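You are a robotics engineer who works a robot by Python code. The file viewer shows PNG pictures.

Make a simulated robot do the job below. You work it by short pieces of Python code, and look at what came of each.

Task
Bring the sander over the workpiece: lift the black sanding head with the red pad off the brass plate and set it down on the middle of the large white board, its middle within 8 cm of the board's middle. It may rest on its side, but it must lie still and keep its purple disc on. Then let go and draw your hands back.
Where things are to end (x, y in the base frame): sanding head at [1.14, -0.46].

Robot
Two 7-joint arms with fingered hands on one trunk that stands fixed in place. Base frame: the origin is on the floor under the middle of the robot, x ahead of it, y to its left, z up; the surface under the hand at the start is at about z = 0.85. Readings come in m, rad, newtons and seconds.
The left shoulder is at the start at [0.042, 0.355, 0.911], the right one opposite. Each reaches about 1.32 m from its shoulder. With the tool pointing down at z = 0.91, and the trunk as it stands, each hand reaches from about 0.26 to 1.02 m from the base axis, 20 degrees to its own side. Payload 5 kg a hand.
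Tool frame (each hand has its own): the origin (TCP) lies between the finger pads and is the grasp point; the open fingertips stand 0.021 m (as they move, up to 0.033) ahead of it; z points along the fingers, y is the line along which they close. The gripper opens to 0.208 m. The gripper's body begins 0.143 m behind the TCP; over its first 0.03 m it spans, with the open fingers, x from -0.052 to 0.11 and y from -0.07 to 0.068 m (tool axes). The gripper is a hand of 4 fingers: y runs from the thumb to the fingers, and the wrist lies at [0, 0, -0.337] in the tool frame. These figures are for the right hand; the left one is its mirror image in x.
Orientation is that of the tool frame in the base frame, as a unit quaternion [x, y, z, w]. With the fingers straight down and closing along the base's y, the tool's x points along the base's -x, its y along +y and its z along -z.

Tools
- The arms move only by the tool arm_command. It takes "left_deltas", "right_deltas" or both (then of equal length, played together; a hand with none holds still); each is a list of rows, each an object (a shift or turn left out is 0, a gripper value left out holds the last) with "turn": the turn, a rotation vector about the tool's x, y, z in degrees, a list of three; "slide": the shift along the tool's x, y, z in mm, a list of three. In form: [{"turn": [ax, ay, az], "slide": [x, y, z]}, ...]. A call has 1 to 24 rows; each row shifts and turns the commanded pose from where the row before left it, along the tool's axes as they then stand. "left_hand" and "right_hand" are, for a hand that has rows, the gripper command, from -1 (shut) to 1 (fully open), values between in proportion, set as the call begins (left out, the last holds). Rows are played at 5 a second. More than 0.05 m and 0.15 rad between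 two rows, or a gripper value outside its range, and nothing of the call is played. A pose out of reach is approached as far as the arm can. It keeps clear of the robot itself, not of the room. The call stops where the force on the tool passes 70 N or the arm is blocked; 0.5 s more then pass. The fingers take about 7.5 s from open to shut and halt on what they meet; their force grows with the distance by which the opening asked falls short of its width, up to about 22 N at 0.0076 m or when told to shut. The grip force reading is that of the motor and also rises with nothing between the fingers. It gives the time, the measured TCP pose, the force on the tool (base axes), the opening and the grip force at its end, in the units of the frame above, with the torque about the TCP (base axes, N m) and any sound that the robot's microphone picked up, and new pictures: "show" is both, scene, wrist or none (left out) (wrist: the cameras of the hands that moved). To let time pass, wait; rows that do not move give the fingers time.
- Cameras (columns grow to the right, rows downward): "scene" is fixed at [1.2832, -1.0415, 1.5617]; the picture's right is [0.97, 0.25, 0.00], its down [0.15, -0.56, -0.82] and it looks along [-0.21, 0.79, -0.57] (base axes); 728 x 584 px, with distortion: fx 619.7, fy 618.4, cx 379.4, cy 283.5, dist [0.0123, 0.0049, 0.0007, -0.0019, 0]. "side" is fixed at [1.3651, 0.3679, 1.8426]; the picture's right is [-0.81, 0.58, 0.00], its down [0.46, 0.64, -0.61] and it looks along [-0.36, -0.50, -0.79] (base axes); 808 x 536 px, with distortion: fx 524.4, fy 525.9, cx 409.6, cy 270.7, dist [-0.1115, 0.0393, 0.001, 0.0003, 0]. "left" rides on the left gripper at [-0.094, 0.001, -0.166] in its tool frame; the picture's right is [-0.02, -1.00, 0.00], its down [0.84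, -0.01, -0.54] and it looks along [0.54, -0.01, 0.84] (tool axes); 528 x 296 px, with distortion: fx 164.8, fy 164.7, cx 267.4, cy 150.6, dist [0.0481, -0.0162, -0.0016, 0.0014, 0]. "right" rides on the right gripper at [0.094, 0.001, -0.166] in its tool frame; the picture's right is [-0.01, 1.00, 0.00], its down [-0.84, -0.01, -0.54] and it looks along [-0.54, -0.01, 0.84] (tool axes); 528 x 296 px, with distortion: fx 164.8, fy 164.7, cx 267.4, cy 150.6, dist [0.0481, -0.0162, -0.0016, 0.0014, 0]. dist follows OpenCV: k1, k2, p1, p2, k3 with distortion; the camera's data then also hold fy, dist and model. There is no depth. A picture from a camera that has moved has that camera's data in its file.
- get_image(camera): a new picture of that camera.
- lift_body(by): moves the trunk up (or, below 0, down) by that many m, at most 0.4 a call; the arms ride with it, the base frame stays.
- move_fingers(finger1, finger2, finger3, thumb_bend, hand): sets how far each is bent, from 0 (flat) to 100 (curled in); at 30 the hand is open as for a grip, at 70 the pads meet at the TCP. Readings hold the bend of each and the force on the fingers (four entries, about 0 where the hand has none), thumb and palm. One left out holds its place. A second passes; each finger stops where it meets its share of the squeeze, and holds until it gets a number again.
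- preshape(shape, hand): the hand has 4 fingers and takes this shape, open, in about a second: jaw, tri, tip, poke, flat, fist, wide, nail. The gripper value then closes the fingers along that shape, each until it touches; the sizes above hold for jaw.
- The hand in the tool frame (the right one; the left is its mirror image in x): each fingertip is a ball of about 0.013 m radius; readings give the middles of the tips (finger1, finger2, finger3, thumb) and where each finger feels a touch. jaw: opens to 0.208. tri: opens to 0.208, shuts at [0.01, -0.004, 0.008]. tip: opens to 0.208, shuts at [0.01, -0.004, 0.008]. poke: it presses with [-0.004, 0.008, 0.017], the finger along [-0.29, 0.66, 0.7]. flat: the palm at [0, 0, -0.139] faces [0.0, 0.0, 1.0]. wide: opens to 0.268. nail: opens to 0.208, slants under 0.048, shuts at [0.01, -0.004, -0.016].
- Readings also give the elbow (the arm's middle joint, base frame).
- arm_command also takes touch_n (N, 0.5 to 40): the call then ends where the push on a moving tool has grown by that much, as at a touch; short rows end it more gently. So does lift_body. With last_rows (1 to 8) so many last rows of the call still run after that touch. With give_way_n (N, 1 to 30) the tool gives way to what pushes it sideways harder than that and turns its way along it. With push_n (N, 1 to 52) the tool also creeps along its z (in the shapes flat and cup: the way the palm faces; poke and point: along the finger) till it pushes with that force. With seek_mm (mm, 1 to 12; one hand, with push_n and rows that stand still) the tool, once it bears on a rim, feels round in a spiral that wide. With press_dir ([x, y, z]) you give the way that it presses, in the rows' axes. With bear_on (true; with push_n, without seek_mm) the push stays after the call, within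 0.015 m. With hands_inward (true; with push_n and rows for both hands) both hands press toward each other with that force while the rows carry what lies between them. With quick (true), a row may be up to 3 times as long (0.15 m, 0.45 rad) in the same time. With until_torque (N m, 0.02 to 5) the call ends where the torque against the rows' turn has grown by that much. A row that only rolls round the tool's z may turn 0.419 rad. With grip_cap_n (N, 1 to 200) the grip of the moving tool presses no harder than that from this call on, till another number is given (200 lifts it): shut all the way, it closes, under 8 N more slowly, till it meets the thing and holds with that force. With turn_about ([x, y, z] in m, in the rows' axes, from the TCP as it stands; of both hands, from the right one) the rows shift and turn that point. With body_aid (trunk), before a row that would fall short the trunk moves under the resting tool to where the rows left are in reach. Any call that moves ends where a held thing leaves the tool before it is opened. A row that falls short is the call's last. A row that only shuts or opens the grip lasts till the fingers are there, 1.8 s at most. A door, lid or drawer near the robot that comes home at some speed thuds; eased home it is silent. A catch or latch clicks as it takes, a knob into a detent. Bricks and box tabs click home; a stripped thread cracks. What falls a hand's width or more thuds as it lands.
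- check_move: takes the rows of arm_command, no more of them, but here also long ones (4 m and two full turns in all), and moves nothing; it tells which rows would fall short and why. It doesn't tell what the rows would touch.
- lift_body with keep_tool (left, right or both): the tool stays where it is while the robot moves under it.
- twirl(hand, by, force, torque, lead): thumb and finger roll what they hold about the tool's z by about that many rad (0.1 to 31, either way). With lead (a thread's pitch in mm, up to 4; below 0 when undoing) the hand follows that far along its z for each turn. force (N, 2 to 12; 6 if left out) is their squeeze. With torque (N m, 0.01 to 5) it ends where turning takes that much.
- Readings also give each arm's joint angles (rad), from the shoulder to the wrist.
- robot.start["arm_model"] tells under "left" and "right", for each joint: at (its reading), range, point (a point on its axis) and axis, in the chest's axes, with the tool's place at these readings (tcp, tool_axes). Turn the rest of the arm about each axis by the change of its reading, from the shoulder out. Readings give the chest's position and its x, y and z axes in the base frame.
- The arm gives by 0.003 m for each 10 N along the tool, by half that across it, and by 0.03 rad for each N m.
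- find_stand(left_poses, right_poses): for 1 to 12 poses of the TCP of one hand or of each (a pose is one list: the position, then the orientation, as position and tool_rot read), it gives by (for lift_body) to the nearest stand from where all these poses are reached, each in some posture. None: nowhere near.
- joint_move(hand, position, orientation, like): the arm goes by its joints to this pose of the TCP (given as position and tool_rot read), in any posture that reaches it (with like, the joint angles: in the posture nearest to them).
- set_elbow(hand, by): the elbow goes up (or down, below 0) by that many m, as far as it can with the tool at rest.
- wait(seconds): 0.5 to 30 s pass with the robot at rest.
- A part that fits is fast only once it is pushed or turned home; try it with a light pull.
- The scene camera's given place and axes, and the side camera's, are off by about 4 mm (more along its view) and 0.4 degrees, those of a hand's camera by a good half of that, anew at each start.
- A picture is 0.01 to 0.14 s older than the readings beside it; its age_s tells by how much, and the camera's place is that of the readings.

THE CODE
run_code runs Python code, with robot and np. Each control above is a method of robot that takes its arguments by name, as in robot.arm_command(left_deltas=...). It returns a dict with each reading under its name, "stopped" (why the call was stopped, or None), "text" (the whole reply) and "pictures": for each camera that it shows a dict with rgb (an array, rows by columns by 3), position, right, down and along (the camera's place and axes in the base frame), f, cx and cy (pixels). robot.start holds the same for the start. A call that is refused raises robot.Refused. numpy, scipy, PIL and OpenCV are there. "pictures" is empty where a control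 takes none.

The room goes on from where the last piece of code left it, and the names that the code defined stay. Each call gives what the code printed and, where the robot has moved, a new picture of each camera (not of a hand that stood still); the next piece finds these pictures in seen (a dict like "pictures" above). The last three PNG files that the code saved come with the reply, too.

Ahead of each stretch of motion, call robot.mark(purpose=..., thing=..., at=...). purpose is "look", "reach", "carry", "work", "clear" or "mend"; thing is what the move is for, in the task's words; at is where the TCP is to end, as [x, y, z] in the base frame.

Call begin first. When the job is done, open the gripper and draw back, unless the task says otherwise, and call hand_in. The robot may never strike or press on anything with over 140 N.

Request:
begin()

```text
The code runs in /workdir/runs/start0.
clock: 0.0
left_position: [0.6437, 0.2001, 1.1245]
left_tool_rot: [0.058, 0.998, 0.0, 0.0]
left_force: [0.2, 0.5, 0.4]
left_wrist_torque: [0.01, -0.01, 0.0]
left_grip_width: 0.2076
left_finger_force: 0.0
left_shape: jaw
left_bend: [30.0, 30.0, 30.0, 30.0]
left_finger forces: [0.1, 0.0, 0.1, 0.0, 0.0, 0.0]
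left_fingertips: [[-0.0287, 0.1167, 0.0083], [0.029, 0.1174, 0.0079], [0.0285, -0.1167, 0.0086], [-0.0285, -0.1166, 0.0078]]
left_joint angles: [2.419, 0.422, -1.607, 1.279, -0.946, 2.011, -0.698]
left_elbow: [0.3898, 0.5307, 1.2423]
right_position: [0.7547, -0.4634, 1.1828]
right_tool_rot: [0.058, 0.998, 0.0, 0.0]
right_force: [0.4, 0.2, 0.5]
right_wrist_torque: [0.02, 0.0, -0.01]
right_grip_width: 0.208
right_finger_force: 0.1
right_shape: jaw
right_bend: [30.0, 30.0, 30.0, 30.0]
right_finger forces: [0.0, 0.1, 0.1, 0.0, 0.1, 0.0]
right_fingertips: [[0.0296, 0.1164, 0.0093], [-0.029, 0.1156, 0.009], [-0.0289, -0.1159, 0.0095], [0.0289, -0.1171, 0.0086]]
right_joint angles: [2.618, 0.361, -2.393, 0.724, -0.728, 2.011, 1.862]
right_elbow: [0.3472, -0.5114, 1.2939]
trunk travel left (down, up): [-0.291, 0.33]
chest position: [0.0214, 0.0001, 0.9129]
chest axes: [[0.9963, 0.0, -0.0864], [0.0, 1.0, 0.0], [0.0864, 0.0, 0.9963]]
at 0 s; pictures: scene, right, left, side
```

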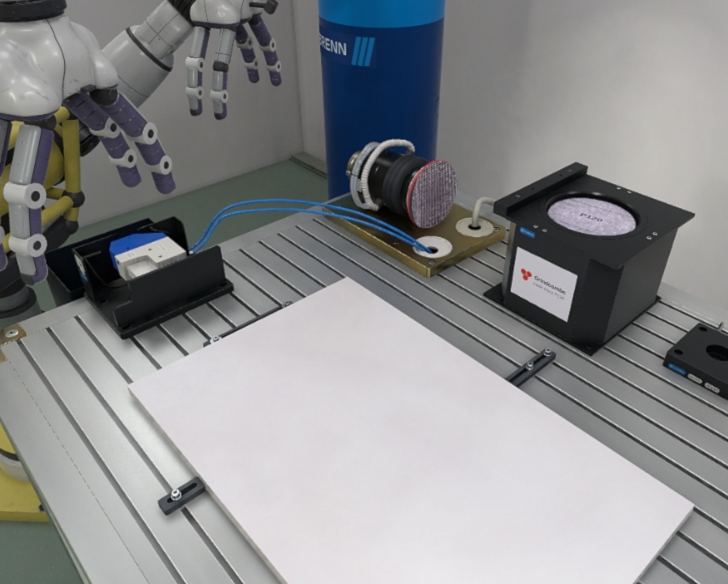

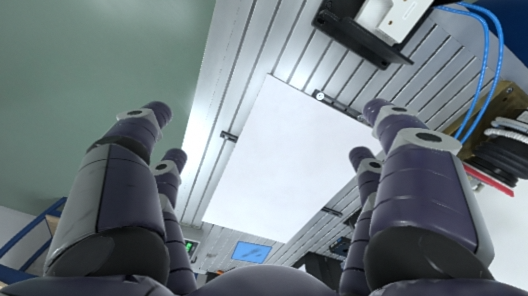

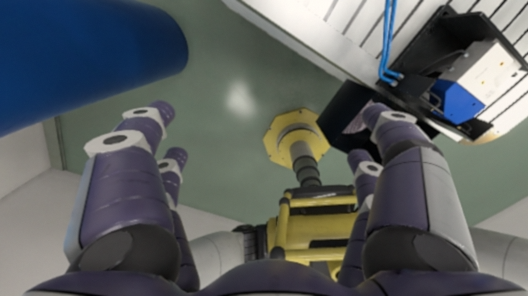

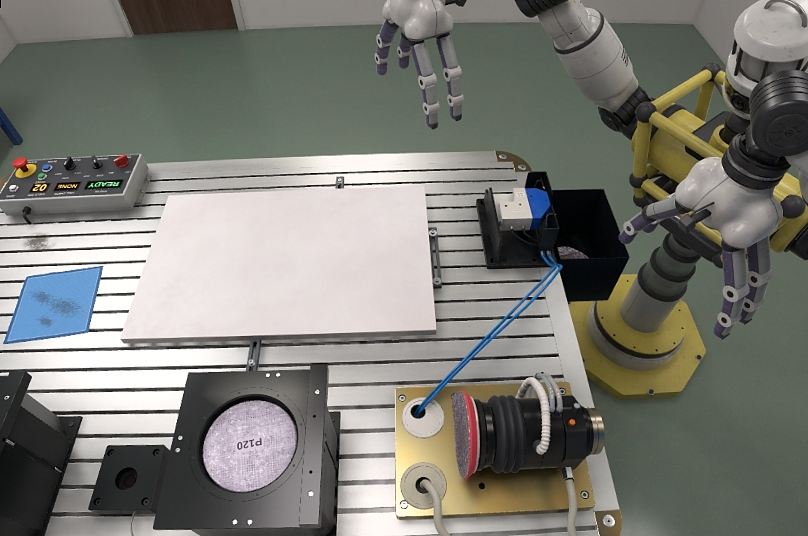

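```python
from PIL import Image
import cv2
S=robot.start
print(S.keys())
P=S['pictures']
for k,v in P.items():
    print(k,{a:b for a,b in v.items() if a!='rgb'})
def crop(im,box,s,name):
    i=Image.fromarray(im).crop(box); i=i.resize((int(i.width*s),int(i.height*s)),Image.LANCZOS); i.save(name)
crop(P['scene']['rgb'],(310,110,530,290),5,'a.png')
crop(P['side']['rgb'],(380,340,640,536),4.5,'b.png')
print(S['arm_model'])
```

```text
dict_keys(['stopped', 'text', 'clock', 'left_position', 'left_tool_rot', 'left_force', 'left_wrist_torque', 'left_grip_width', 'left_finger_force', 'left_shape', 'left_bend', 'left_finger forces', 'left_fingertips', 'left_joint angles', 'left_elbow', 'right_position', 'right_tool_rot', 'right_force', 'right_wrist_torque', 'right_grip_width', 'right_finger_force', 'right_shape', 'right_bend', 'right_finger forces', 'right_fingertips', 'right_joint angles', 'right_elbow', 'trunk travel left (down, up)', 'chest position', 'chest axes', 'pictures', 'arm_model'])
scene {'position': array([ 1.2832, -1.0415,  1.5617]), 'right': array([0.9674, 0.2532, 0.    ]), 'down': array([ 0.1454, -0.5556, -0.8186]), 'along': array([-0.2073,  0.7919, -0.5743]), 'f': 619.7, 'cx': 379.4, 'cy': 283.5, 'fy': 618.4, 'dist': array([ 0.0123,  0.0049,  0.0007, -0.0019,  0.    ]), 'model': 'radial', 'age_s': 0.043}
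right {'position': array([ 0.6616, -0.4515,  1.3484]), 'right': array([1.293e-01, 9.916e-01, 6.000e-04]), 'down': array([ 0.8344, -0.1091,  0.5402]), 'along': array([ 0.5357, -0.0694, -0.8415]), 'f': 164.8, 'cx': 267.4, 'cy': 150.6, 'fy': 164.7, 'dist': array([ 0.0481, -0.0162, -0.0016,  0.0014,  0.    ]), 'model': 'radial', 'age_s': 0.032}
left {'position': array([0.7393, 0.1907, 1.291 ]), 'right': array([-0.0993, -0.995 ,  0.0013]), 'down': array([-0.8383,  0.0844,  0.5387]), 'along': array([-0.5362,  0.0525, -0.8425]), 'f': 164.8, 'cx': 267.4, 'cy': 150.6, 'fy': 164.7, 'dist': array([ 0.0481, -0.0162, -0.0016,  0.0014,  0.    ]), 'model': 'radial', 'age_s': 0.028}
side {'position': array([1.3651, 0.3679, 1.8426]), 'right': array([-0.8121,  0.5835,  0.    ]), 'down': array([ 0.4604,  0.6408, -0.6143]), 'along': array([-0.3585, -0.4989, -0.7891]), 'f': 524.4, 'cx': 409.6, 'cy': 270.7, 'fy': 525.9, 'dist': array([-0.1115,  0.0393,  0.001 ,  0.0003,  0.    ]), 'model': 'radial', 'age_s': 0.024}
{'left': {'at': [2.41868, 0.42289, -1.60832, 1.28002, -0.94614, 2.00992, -0.69778], 'range': [[-1.15192, 2.96706], [-0.40143, 2.56563], [-2.56563, 2.56563], [0.03491, 2.51327], [-2.86234, 2.86234], [-2.00713, 2.00713], [-3.00197, 3.00197]], 'point': [[0.02, 0.2686, 0.0], [0.02, 0.3553, 0.0], [0.1123, 0.4181, 0.1045], [0.3386, 0.5306, 0.359], [0.4262, 0.4412, 0.4506], [0.5733, 0.1996, 0.5999], [0.578, 0.1996, 0.5451]], 'axis': [[0.0, -1.0, 0.0], [-0.7498, 0.0, 0.6617], [-0.6034, -0.4104, -0.6837], [0.7391, 0.0342, -0.6727], [-0.4599, 0.7553, -0.4669], [0.8315, 0.5508, 0.0722], [-0.0866, 0.0002, 0.9962]], 'slides': [False, False, False, False, False, False, False], 'tcp': [0.6025, 0.1995, 0.264], 'tool_axes': [[-0.9897, 0.1141, -0.0861], [0.1137, 0.9935, 0.0097], [0.0866, -0.0002, -0.9962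]]}, 'right': {'at': [2.61747, 0.36059, -2.39285, 0.72466, -0.72798, 2.00992, 1.86174], 'range': [[-1.15192, 2.96706], [-0.40143, 2.56563], [-2.56563, 2.56563], [0.03491, 2.51327], [-2.86234, 2.86234], [-2.00713, 2.00713], [-3.00197, 3.00197]], 'point': [[0.02, -0.2686, 0.0], [0.02, -0.3553, 0.0], [0.0916, -0.4093, 0.1238], [0.2867, -0.5114, 0.4069], [0.4053, -0.5141, 0.5068], [0.6774, -0.4635, 0.6671], [0.6822, -0.4635, 0.6123]], 'axis': [[0.0, -1.0, 0.0], [0.8658, 0.0, -0.5005], [0.4683, -0.3528, 0.8101], [-0.46, 0.6854, 0.5644], [0.8507, 0.1581, 0.5013], [-0.1741, 0.9846, -0.0151], [0.0872, 0.0002, -0.9962]], 'slides': [False, False, False, False, False, False, False], 'tcp': [0.7068, -0.4634, 0.3312], 'tool_axes': [[-0.9896, 0.1151, -0.0866], [0.1146, 0.9934, 0.0102], [0.0872, 0.0002, -0.9962]]}}
at 0 s; pictures: a.png, b.png
```

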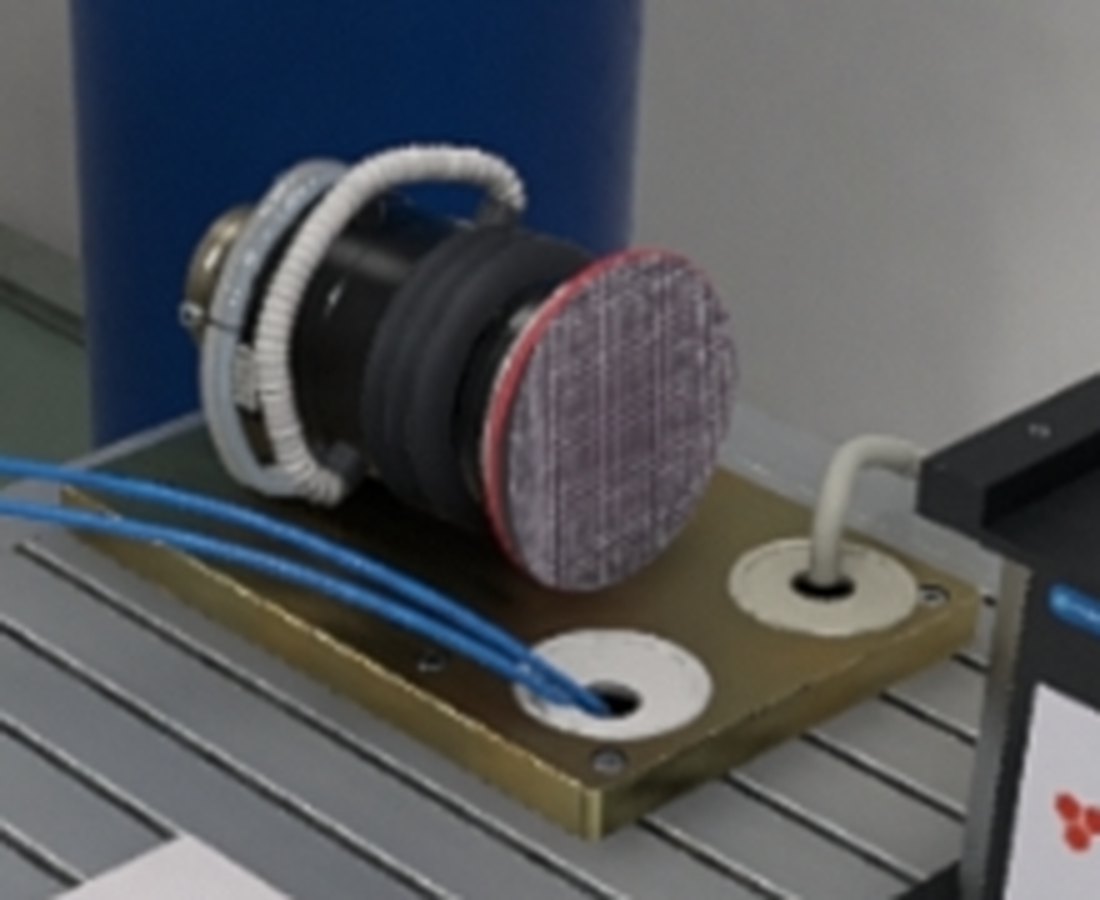

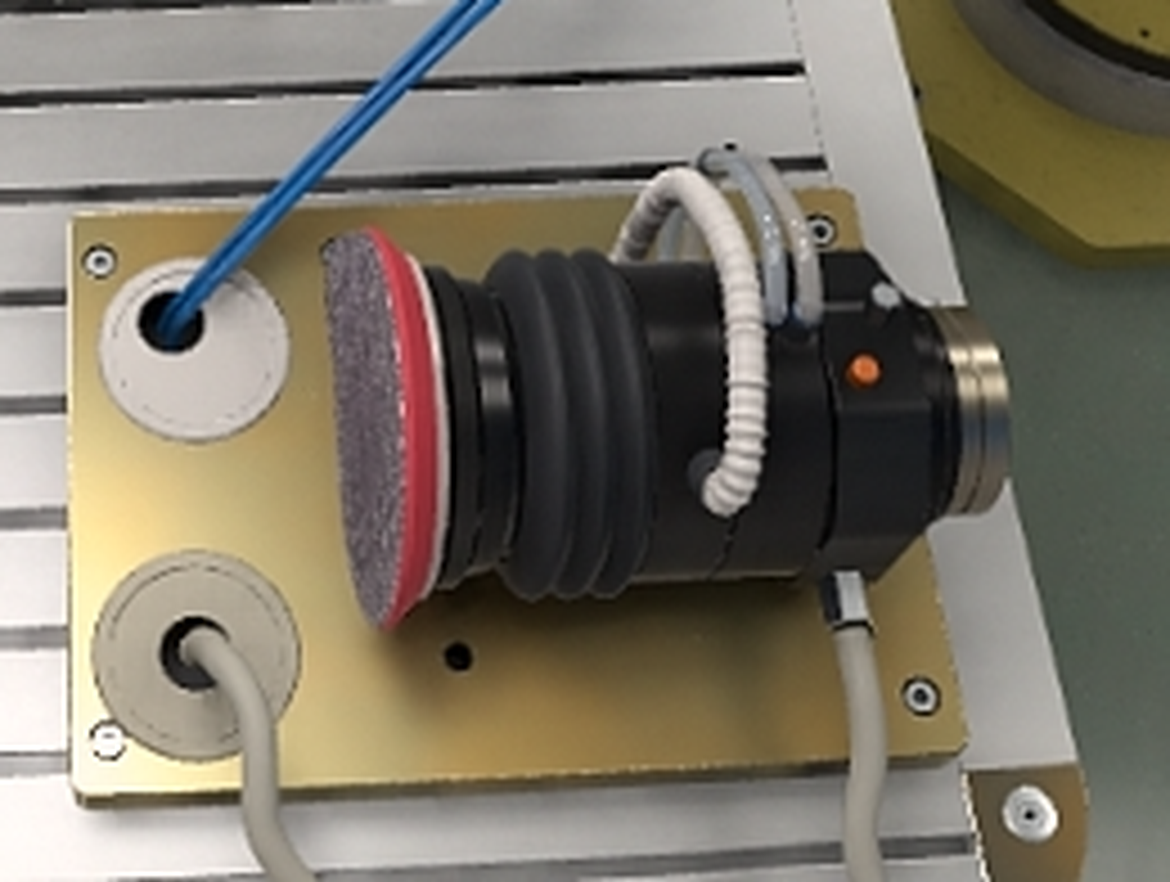

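```python
def ray(c,u,v):
    K=np.array([[c['f'],0,c['cx']],[0,c.get('fy',c['f']),c['cy']],[0,0,1]])
    p=cv2.undistortPoints(np.array([[[u,v]]],float),K,np.array(c.get('dist',np.zeros(5)),float))[0,0]
    d=c['right']*p[0]+c['down']*p[1]+c['along']
    return np.array(c['position']),d/np.linalg.norm(d)
def proj(c,X):
    X=np.atleast_2d(X).astype(float)
    K=np.array([[c['f'],0,c['cx']],[0,c.get('fy',c['f']),c['cy']],[0,0,1]])
    Rm=np.array([c['right'],c['down'],c['along']])
    Y=(X-c['position'])@Rm.T
    return cv2.projectPoints(Y,np.zeros(3),np.zeros(3),K,np.array(c['dist'],float))[0][:,0]
def tri(*obs):
    A=np.zeros((3,3));b=np.zeros(3);rs=[]
    for c,u,v in obs:
        o,d=ray(c,u,v);M=np.eye(3)-np.outer(d,d);A+=M;b+=M@o;rs.append((o,M))
    X=np.linalg.solve(A,b)
    return X.round(4),[round(float(np.linalg.norm(M@(X-o))),4) for o,M in rs]
def onz(c,u,v,z):
    o,d=ray(c,u,v);return (o+d*(z-o[2])/d[2]).round(4)
sc,sd,rc,lc=P['scene'],P['side'],P['right'],P['left']
A=lambda x,y:(sc,310+x/5-.5+0.1,110+y/5-.5+0.1)
B=lambda x,y:(sd,380+x/4.5-.5+.11,340+y/4.5-.5+.11)
print('plate corner',tri(A(592,790),B(72,213)))
print('plate corner2',tri(A(980,592),B(74,795)))
print('plate corner3',tri(A(62,487),B(850,188)))
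print('screw',tri(A(608,762),B(99,262)),tri(A(932,597),B(107,741)))
print('grommet',tri(A(607,702),B(170,322)),tri(A(822,585),B(195,655)))
print('disc centre',tri(A(622,420),B(366,430)))
print('board corner', tri((sc,347,277),(sd,436,331)), tri((sc,128,386),(sd,425,187)), tri((sc,694,506),(sd,122,339)))
crop(sd['rgb'],(100,160,460,360),3,'a.png')
crop(rc['rgb'],(400,0,528,230),5,'b.png')
crop(sc['rgb'],(0,0,728,584),1.8,'c.png')
```

```text
plate corner (array([ 1.1183, -0.0205,  0.8774]), [0.0022, 0.0022])
plate corner2 (array([1.2559, 0.1818, 0.8755]), [0.0045, 0.0045])
plate corner3 (array([0.8268, 0.1752, 0.8736]), [0.0012, 0.0012])
screw (array([1.1208, 0.0047, 0.875 ]), [0.0029, 0.0029]) (array([1.2348, 0.1725, 0.8752]), [0.0035, 0.0035])
grommet (array([1.1124, 0.0462, 0.8773]), [0.003, 0.003]) (array([1.187 , 0.1663, 0.8776]), [0.0037, 0.0037])
disc centre (array([1.096 , 0.1519, 0.9536]), [0.0038, 0.0038])
board corner (array([ 0.9688, -0.0815,  0.8683]), [0.0032, 0.0032]) (array([ 0.7217, -0.4562,  0.8676]), [0.0, 0.0]) (array([ 1.5497, -0.4648,  0.8679]), [0.0011, 0.0011])
at 0 s; pictures: a.png, b.png, c.png
```

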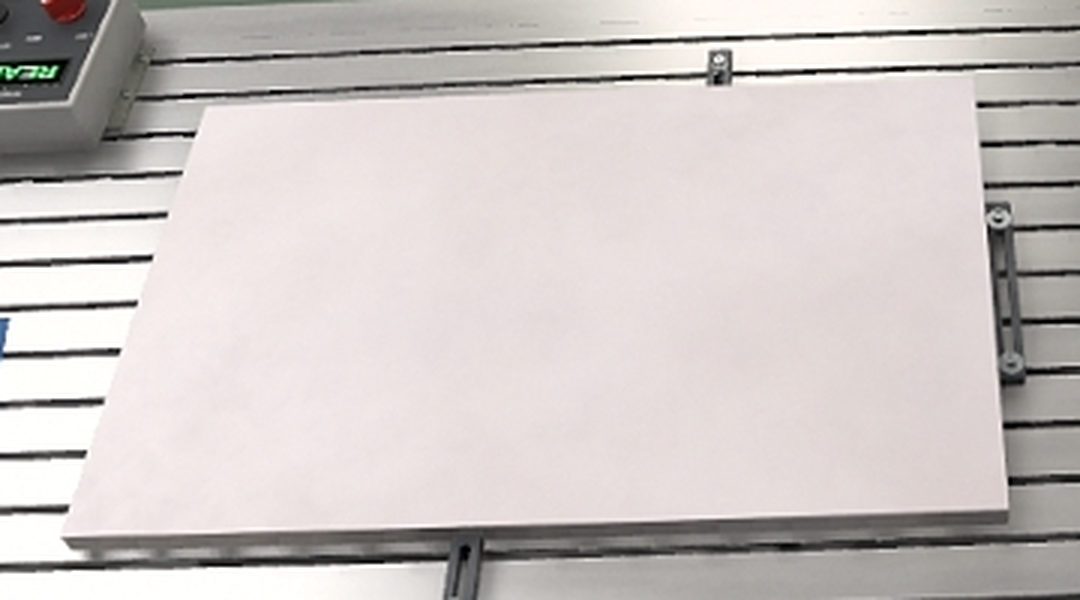

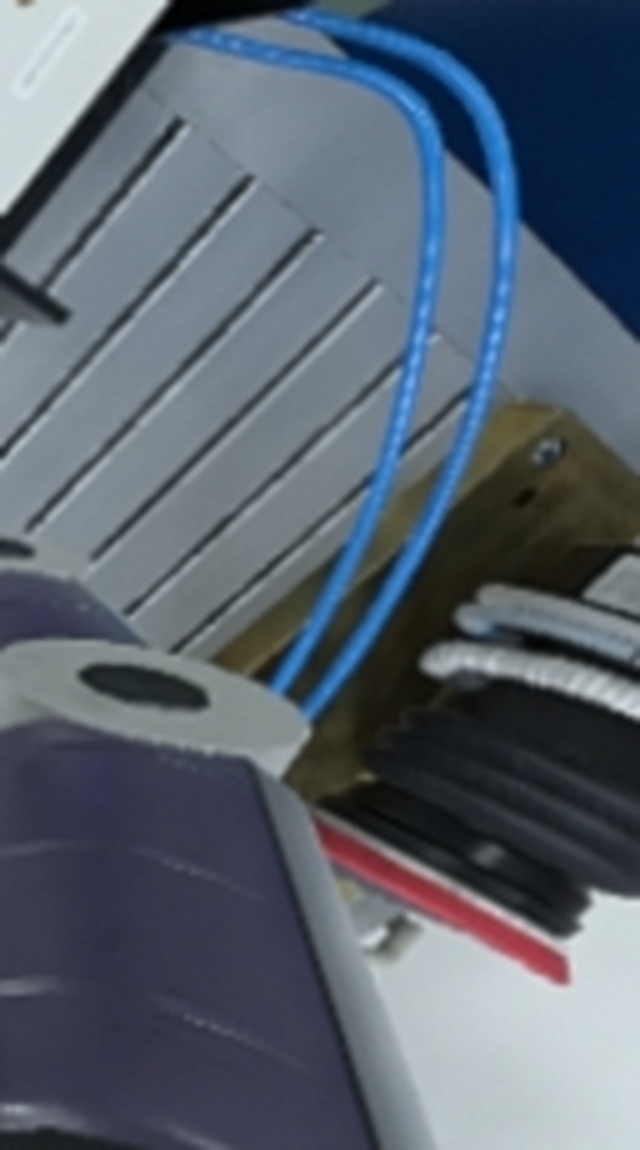

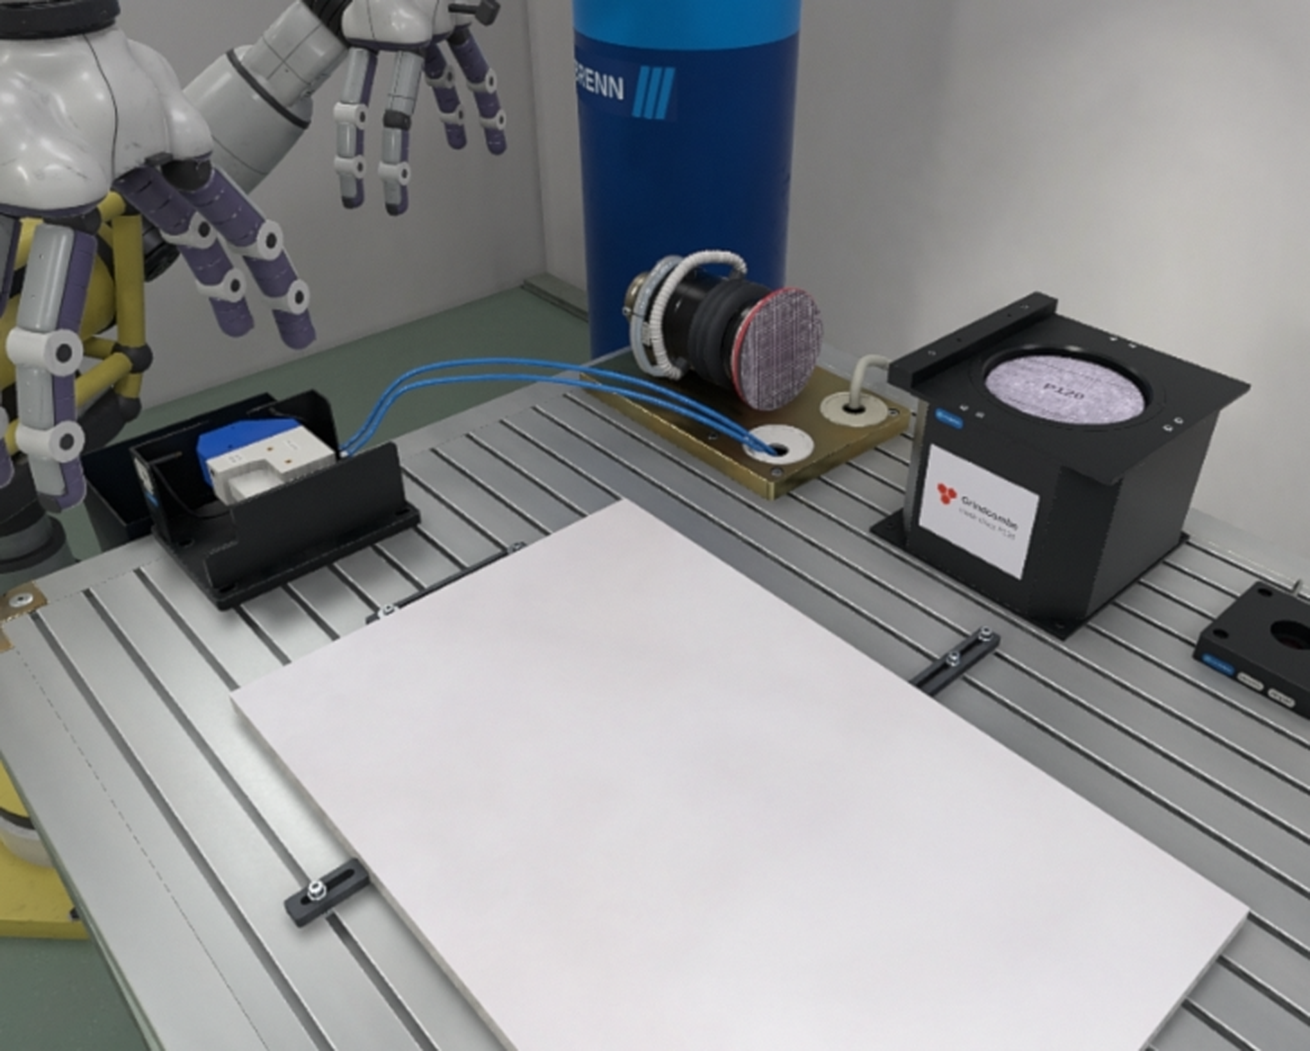

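```python
from scipy.optimize import least_squares
from scipy.spatial.transform import Rotation as Rot
for n,(x,y) in dict(disc_t=(345,232),disc_b=(385,630),red_t=(380,228),bel_t1=(515,250),bel_t3=(590,250),bel_b1=(535,600),bel_b3=(612,598),body_t=(690,265),body_b=(700,580),fl_t=(965,306),fl_b=(985,513),hex_t=(850,252),hex_b=(870,582),conn=(845,600),cab=(870,880),cab2=(300,880)).items():
    print(n,onz(*B(x,y),0.948))
print('white hose top base',tri(A(495,215),B(705,470)))
print('white hose bend',tri(A(515,190),B(722,505)))
print('tie',tri(A(188,312),B(730,148)))
print('blue hose end', tri((sc,191,251),(sd,545,256)))
print('mag corner', tri((sc,494,201),(sd,327,364)), tri((sc,694,214),(sd,188,373)))
# blue tank
print(onz(lc,188,50,0),onz(lc,160,10,0),onz(lc,175,75,0))
for u in (320,443):
    print(ray(sc,u,10))
```

```text
disc_t [1.0526 0.0805 0.948 ]
disc_b [1.1409 0.2152 0.948 ]
red_t [1.0398 0.0875 0.948 ]
bel_t1 [1.0013 0.1277 0.948 ]
bel_t3 [0.9764 0.1459 0.948 ]
bel_b1 [1.0884 0.2399 0.948 ]
bel_b3 [1.0646 0.2566 0.948 ]
body_t [0.9477 0.1752 0.948 ]
body_b [1.0331 0.2715 0.948 ]
fl_t [0.8693 0.2557 0.948 ]
fl_b [0.9264 0.3194 0.948 ]
hex_t [0.8903 0.2105 0.948 ]
hex_b [0.9816 0.3111 0.948 ]
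conn [0.9942 0.3102 0.948 ]
cab [1.0579 0.3865 0.948 ]
cab2 [1.2202 0.2658 0.948 ]
white hose top base (array([1.018 , 0.2483, 0.9988]), [0.0044, 0.0044])
white hose bend (array([1.0243, 0.2624, 1.0056]), [0.0048, 0.0048])
tie (array([0.9046, 0.1528, 0.9784]), [0.0077, 0.0077])
blue hose end (array([ 0.6349, -0.0887,  0.88  ]), [0.0027, 0.0027])
mag corner (array([ 1.2336, -0.0497,  1.0561]), [0.0022, 0.0022]) (array([ 1.4792, -0.1442,  1.1156]), [0.0475, 0.0475])
[0.7509 0.7136 0.    ] [0.9572 0.8041 0.    ] [0.6144 0.8595 0.    ]
(array([ 1.2832, -1.0415,  1.5617]), array([-0.33140176,  0.92329456, -0.19416495]))
(array([ 1.2832, -1.0415,  1.5617]), array([-0.15667749,  0.96845283, -0.19378151]))
at 0 s; pictures: none, as the robot has not moved
```

```python
from PIL import ImageDraw
def overlay(c,box,s,curves,name):
    i=Image.fromarray(c['rgb']).crop(box); i=i.resize((int(i.width*s),int(i.height*s)),Image.LANCZOS)
    d=ImageDraw.Draw(i)
    for X,col in curves:
        p=(proj(c,X)+.5-np.array(box[:2]))*s
        if len(p)==1: d.ellipse([p[0,0]-4,p[0,1]-4,p[0,0]+4,p[0,1]+4],outline=col,width=2)
        else: d.line([tuple(q) for q in p],fill=col,width=1)
    i.save(name)
def rings(D,ax,spec):
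    ax=ax/np.linalg.norm(ax); e1=np.cross([0,0,1],ax);e1/=np.linalg.norm(e1);e2=np.cross(ax,e1)
    t=np.linspace(0,2*np.pi,60)[:,None]
    return [(D+ax*s+r*(np.cos(t)*e1+np.sin(t)*e2),col) for s,r,col in spec]
D=np.array([1.096,0.150,0.951]); ax=np.array([-0.822,0.57,0.0])
spec=[(0,.075,'lime'),(0.065,.066,'cyan'),(0.10,.066,'cyan'),(0.135,.06,'yellow'),(0.175,.06,'yellow'),(0.245,.04,'red')]
cv=rings(D,ax,spec)
overlay(sc,(310,110,530,290),5,cv,'a.png');overlay(sd,(380,340,640,536),4.5,cv,'b.png');overlay(rc,(400,60,528,230),6,cv,'c.png')
```

```text
at 0 s; pictures: a.png, b.png, c.png
```

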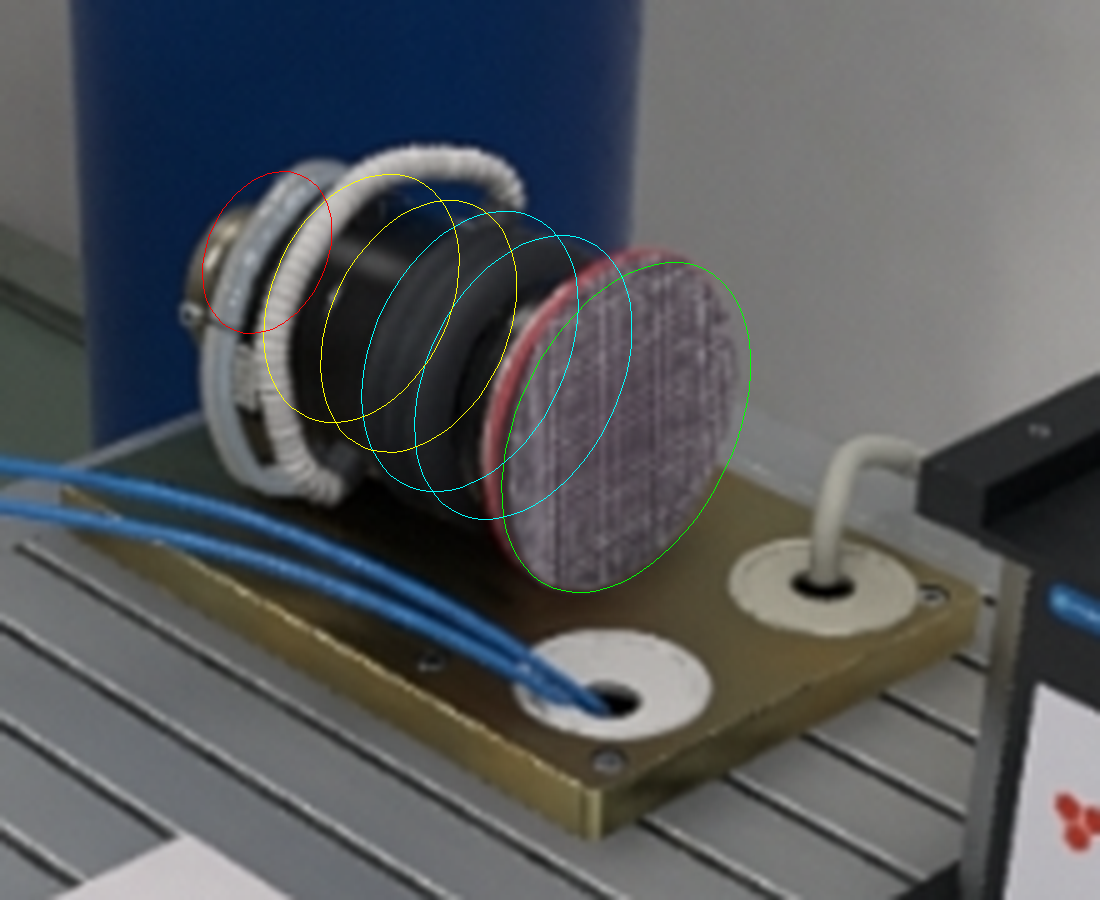

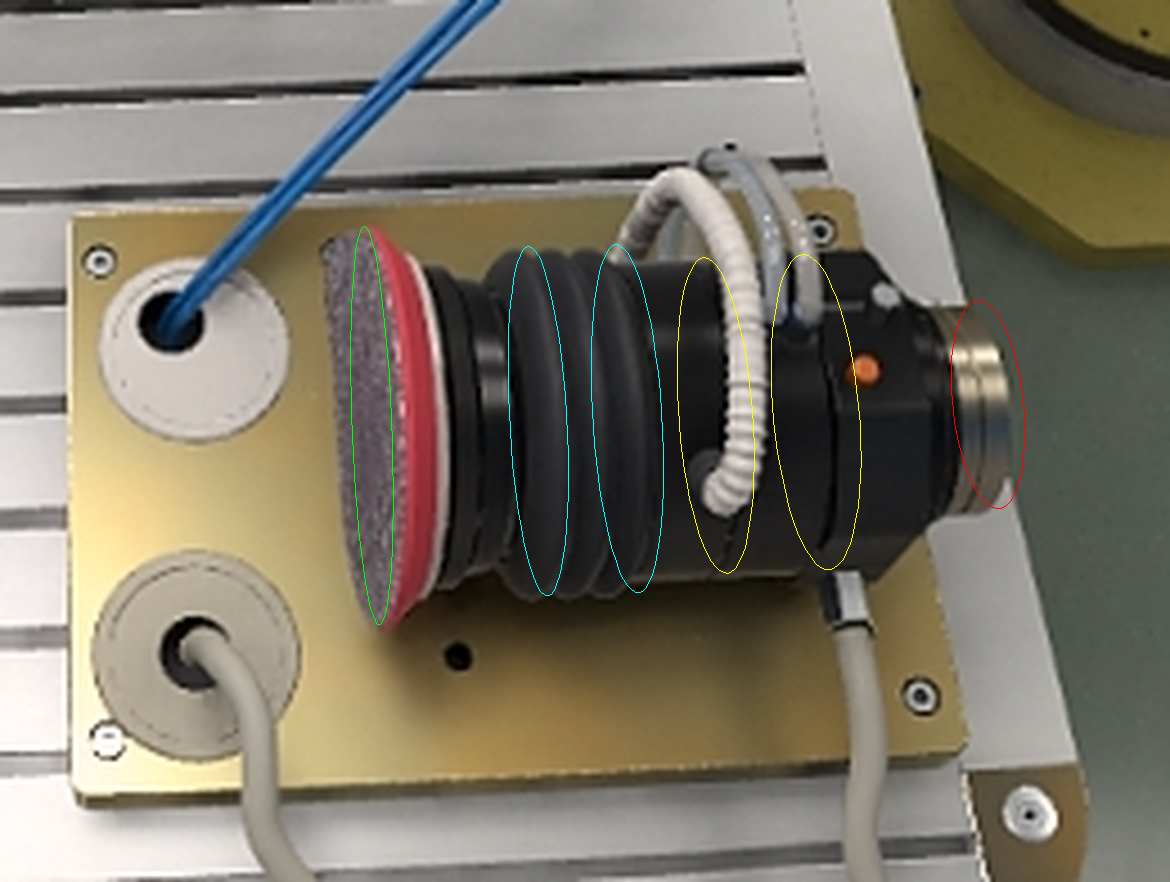

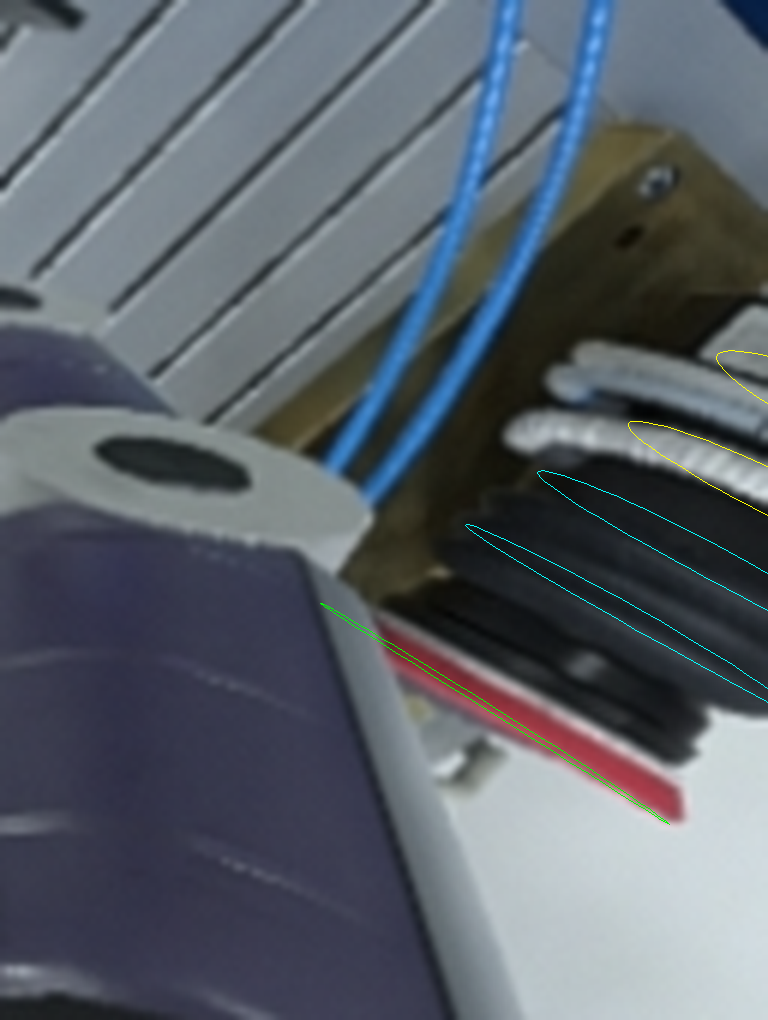

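```python
D=np.array([1.096,0.150,0.952]); ax=np.array([-0.826,0.562,-0.10]);ax/=np.linalg.norm(ax)
spec=[(0,.075,'lime'),(0.068,.066,'cyan'),(0.10,.066,'cyan'),(0.135,.06,'yellow'),(0.175,.06,'yellow'),(0.247,.04,'red')]
cv=rings(D,ax,spec)
overlay(sc,(310,110,530,290),5,cv,'a.png');overlay(sd,(380,340,640,536),4.5,cv,'b.png');overlay(rc,(400,60,528,230),6,cv,'c.png')
```

```text
at 0 s; pictures: a.png, b.png, c.png
```

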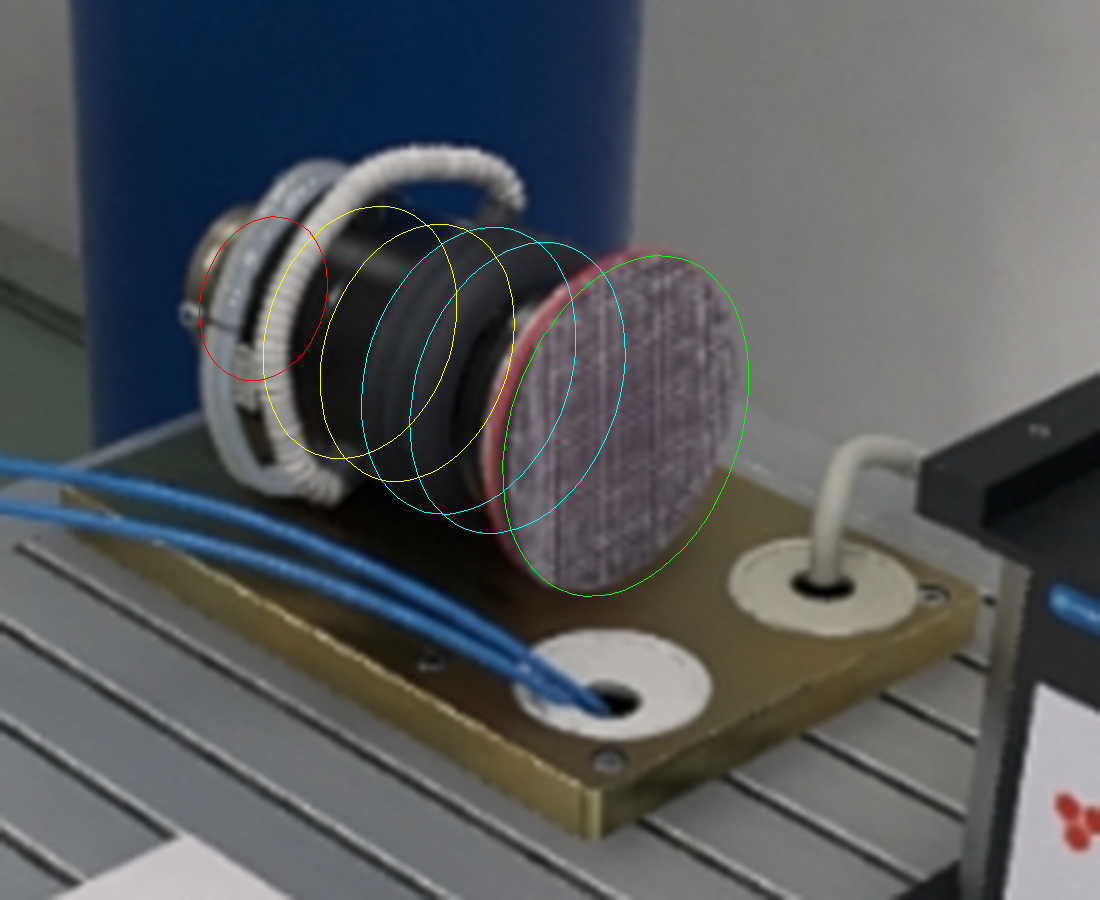

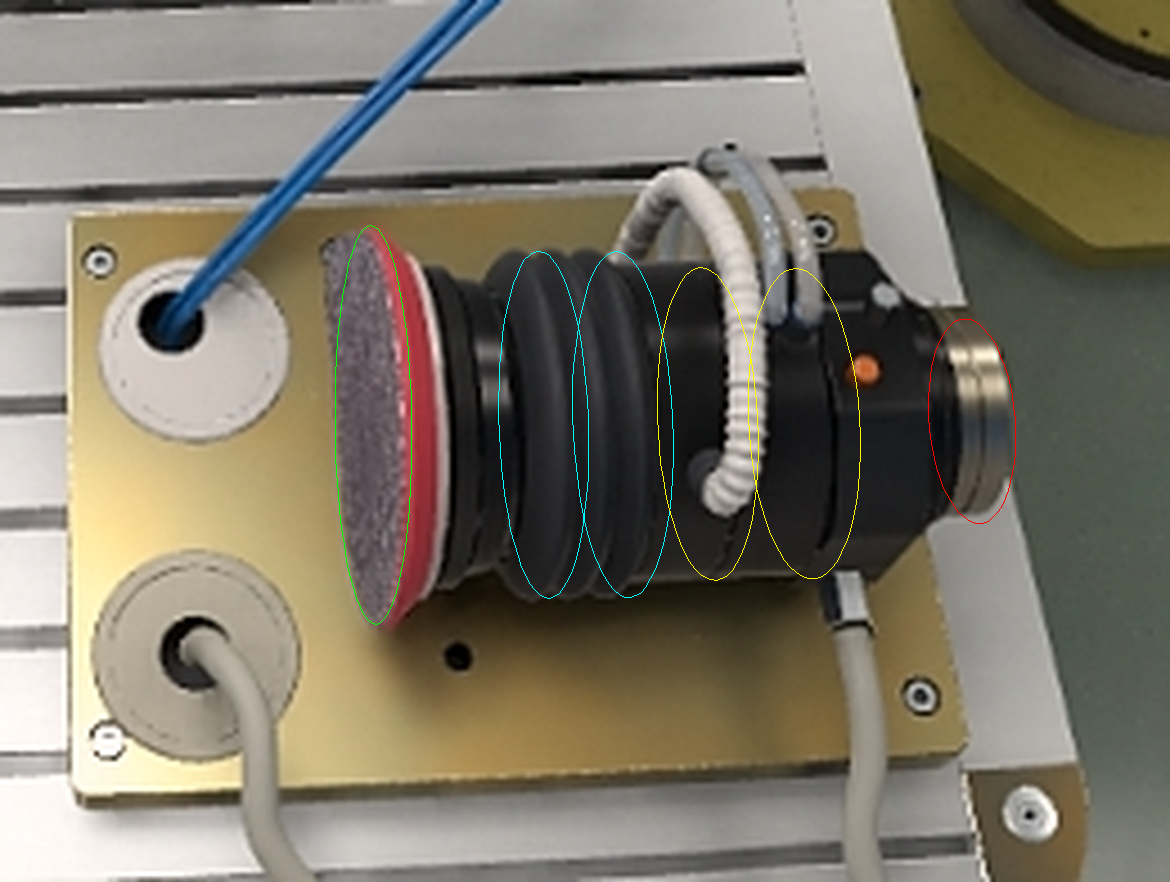

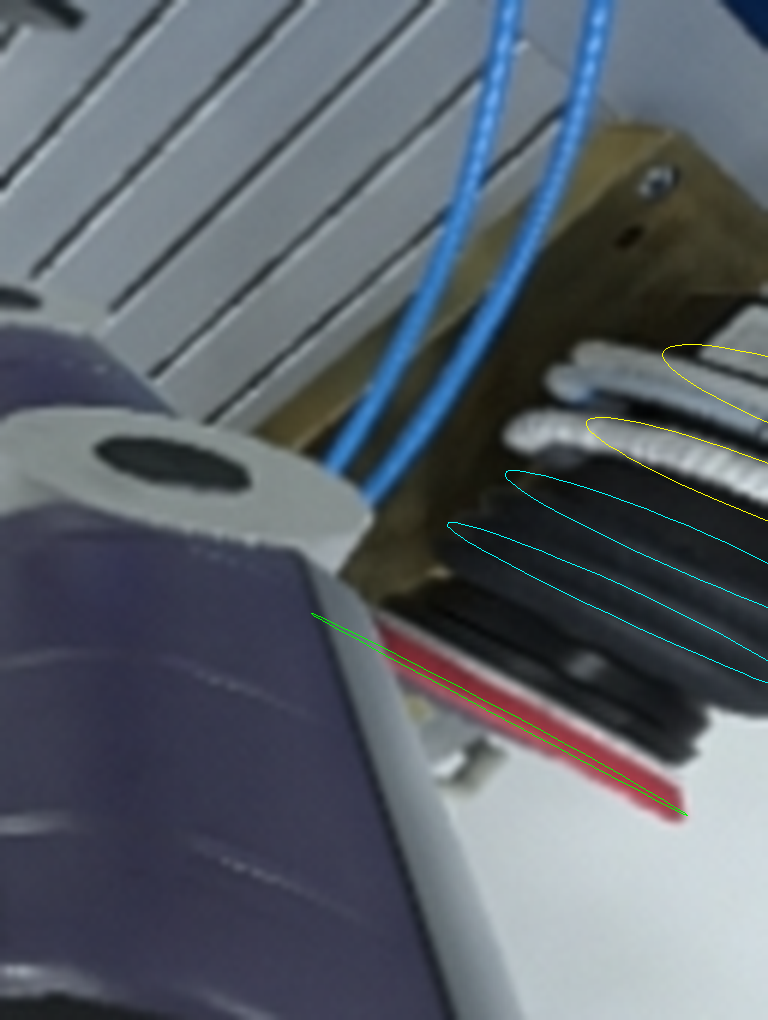

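```python
D=np.array([1.095,0.150,0.952]); ax=np.array([-0.828,0.560,-0.07]);ax/=np.linalg.norm(ax)
nn=np.cross(ax,[0,0,1]);nn/=np.linalg.norm(nn); up=np.cross(nn,ax)
print(nn,up)
loc=lambda X:np.array([(X-D)@ax,(X-D)@nn,(X-D)@up]).round(3)
def dense(pts,n=30):
    pts=np.array(pts,float);return np.vstack([np.linspace(a,b,n,endpoint=False) for a,b in zip(pts[:-1],pts[1:])])
def match(pa,fa,pb,fb,showloc=True):
    db=dense(pb)
    for p in pa:
        r=[tri(fa(*p),fb(*q)) for q in db]
        e=np.array([x[1][0] for x in r])
        idx=[i for i in range(len(e)) if e[i]<0.005 and e[i]<=e[max(0,i-8):i+9].min()]
        print(p,[((loc(r[i][0]) if showloc else r[i][0]).tolist(),e[i]) for i in idx[:4]])
print('white')
match([(515,195),(480,165),(420,158),(360,185),(310,240),(280,310),(275,380),(295,455),(325,490),(345,465)],A,[(715,490),(725,505),(745,470),(748,400),(742,300),(720,220),(680,180),(645,210),(622,255)],B)
print('clear')
match([(325,170),(280,195),(240,255),(215,320),(212,400),(240,465),(290,490)],A,[(810,320),(805,260),(785,200),(745,160),(715,155),(690,200),(680,255)],B)
print('blue')
match([(200,240),(215,215),(245,203),(290,200),(330,205),(380,222),(420,243)],lambda u,v:(sc,u,v),[(548,254),(560,266),(545,283),(500,328),(450,378),(418,412)],lambda u,v:(sd,u,v),False)

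def pose(p,Rm): return list(map(float,p))+list(map(float,Rot.from_matrix(Rm).as_quat()))
def graspR(th,ph=0):
    # tool x along +ax (rear), y along +n; tilt th about the axis, ph about tool y
    z=-up*np.cos(np.radians(th))+nn*np.sin(np.radians(th)); x=ax.copy(); y=np.cross(z,x)
    return np.column_stack([x,y,z])@Rot.from_euler('y',ph,degrees=True).as_matrix()
for th in (0,10,15,20,25,30,35,40):
  for ph in (0,-12):
    Rg=graspR(th,ph); p=D+ax*0.10+Rg[:,2]*0.005
    r=robot.find_stand(right_poses=[pose(p,Rg)])
    print(th,ph,Rg[:,2].round(2),r['text'][:200])
```

```text
[ 0.56022862  0.82833803 -0.        ] [-0.05786562  0.03913617  0.99755698]
white
(515, 195) [([0.115, 0.049, 0.062], np.float64(0.0034)), ([0.115, 0.049, 0.062], np.float64(0.0034)), ([0.115, 0.049, 0.062], np.float64(0.0034)), ([0.115, 0.049, 0.062], np.float64(0.0034))]
(480, 165) [([0.122, 0.031, 0.081], np.float64(0.0001)), ([0.074, -0.018, 0.107], np.float64(0.0037))]
(420, 158) [([0.123, -0.004, 0.093], np.float64(0.0001)), ([0.087, -0.036, 0.11], np.float64(0.0001)), ([0.087, -0.036, 0.11], np.float64(0.0001))]
(360, 185) [([0.122, -0.04, 0.091], np.float64(0.0001)), ([0.121, -0.041, 0.091], np.float64(0.0001)), ([0.121, -0.041, 0.091], np.float64(0.0001)), ([0.12, -0.042, 0.091], np.float64(0.0001))]
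(310, 240) [([0.134, -0.056, 0.065], np.float64(0.0037)), ([0.133, -0.057, 0.065], np.float64(0.0037)), ([0.133, -0.057, 0.066], np.float64(0.0037)), ([0.132, -0.058, 0.066], np.float64(0.0037))]
(280, 310) [([0.141, -0.072, 0.036], np.float64(0.0021)), ([0.14, -0.072, 0.036], np.float64(0.0021)), ([0.14, -0.073, 0.037], np.float64(0.0021)), ([0.139, -0.073, 0.037], np.float64(0.0021))]
(275, 380) [([0.156, -0.067, -0.002], np.float64(0.0001)), ([0.144, -0.082, 0.009], np.float64(0.0043)), ([0.143, -0.082, 0.009], np.float64(0.0043)), ([0.143, -0.082, 0.009], np.float64(0.0043))]
(295, 455) [([0.173, -0.045, -0.051], np.float64(0.0002)), ([0.121, -0.086, -0.022], np.float64(0.0))]
(325, 490) [([0.177, -0.024, -0.078], np.float64(0.0001))]
(345, 465) [([0.172, -0.015, -0.066], np.float64(0.0001))]
clear
(325, 170) [([0.15, -0.036, 0.09], np.float64(0.0)), ([0.14, -0.048, 0.097], np.float64(0.0031)), ([0.139, -0.049, 0.097], np.float64(0.0031)), ([0.139, -0.049, 0.097], np.float64(0.0031))]
(280, 195) [([0.15, -0.06, 0.083], np.float64(0.0026)), ([0.15, -0.06, 0.083], np.float64(0.0026)), ([0.149, -0.06, 0.084], np.float64(0.0026)), ([0.149, -0.061, 0.084], np.float64(0.0026))]
(240, 255) [([0.165, -0.071, 0.055], np.float64(0.0038)), ([0.164, -0.072, 0.055], np.float64(0.0038)), ([0.163, -0.072, 0.055], np.float64(0.0038)), ([0.159, -0.076, 0.058], np.float64(0.0037))]
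(215, 320) [([0.172, -0.085, 0.027], np.float64(0.0015)), ([0.171, -0.085, 0.027], np.float64(0.0015)), ([0.171, -0.086, 0.028], np.float64(0.0015)), ([0.17, -0.086, 0.028], np.float64(0.0015))]
(212, 400) [([0.196, -0.074, -0.021], np.float64(0.0001)), ([0.152, -0.107, 0.002], np.float64(0.0))]
(240, 465) [([0.149, -0.096, -0.032], np.float64(0.0001))]
(290, 490) []
blue
(200, 240) [([0.6372, -0.0561, 0.8897], np.float64(0.0))]
(215, 215) [([0.6822, -0.0537, 0.9532], np.float64(0.0014))]
(245, 203) [([0.7244, -0.0028, 0.9611], np.float64(0.0003))]
(290, 200) [([0.8159, 0.0175, 0.9703], np.float64(0.0002))]
(330, 205) [([0.8986, 0.0301, 0.9629], np.float64(0.0007))]
(380, 222) [([1.0014, 0.0401, 0.9326], np.float64(0.0))]
(420, 243) [([1.0857, 0.0459, 0.8916], np.float64(0.0001))]
0 0 [ 0.06 -0.04 -1.  ] by: None
0 -12 [ 0.23 -0.15 -0.96] by: None
10 0 [ 0.15  0.11 -0.98] by: None
10 -12 [ 0.32 -0.01 -0.95] by: None
15 0 [ 0.2   0.18 -0.96] by: None
15 -12 [ 0.37  0.06 -0.93] by: None
20 0 [ 0.25  0.25 -0.94] by: None
20 -12 [ 0.41  0.12 -0.9 ] by: None
25 0 [ 0.29  0.31 -0.9 ] by: None
25 -12 [ 0.45  0.19 -0.87] by: None
30 0 [ 0.33  0.38 -0.86] by: None
30 -12 [ 0.49  0.26 -0.83] by: None
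35 0 [ 0.37  0.44 -0.82] by: None
35 -12 [ 0.53  0.32 -0.78] by: None
40 0 [ 0.4   0.5  -0.76] by: None
40 -12 [ 0.57  0.38 -0.73] by: 0.2
at 0 s; pictures: scene, side
```

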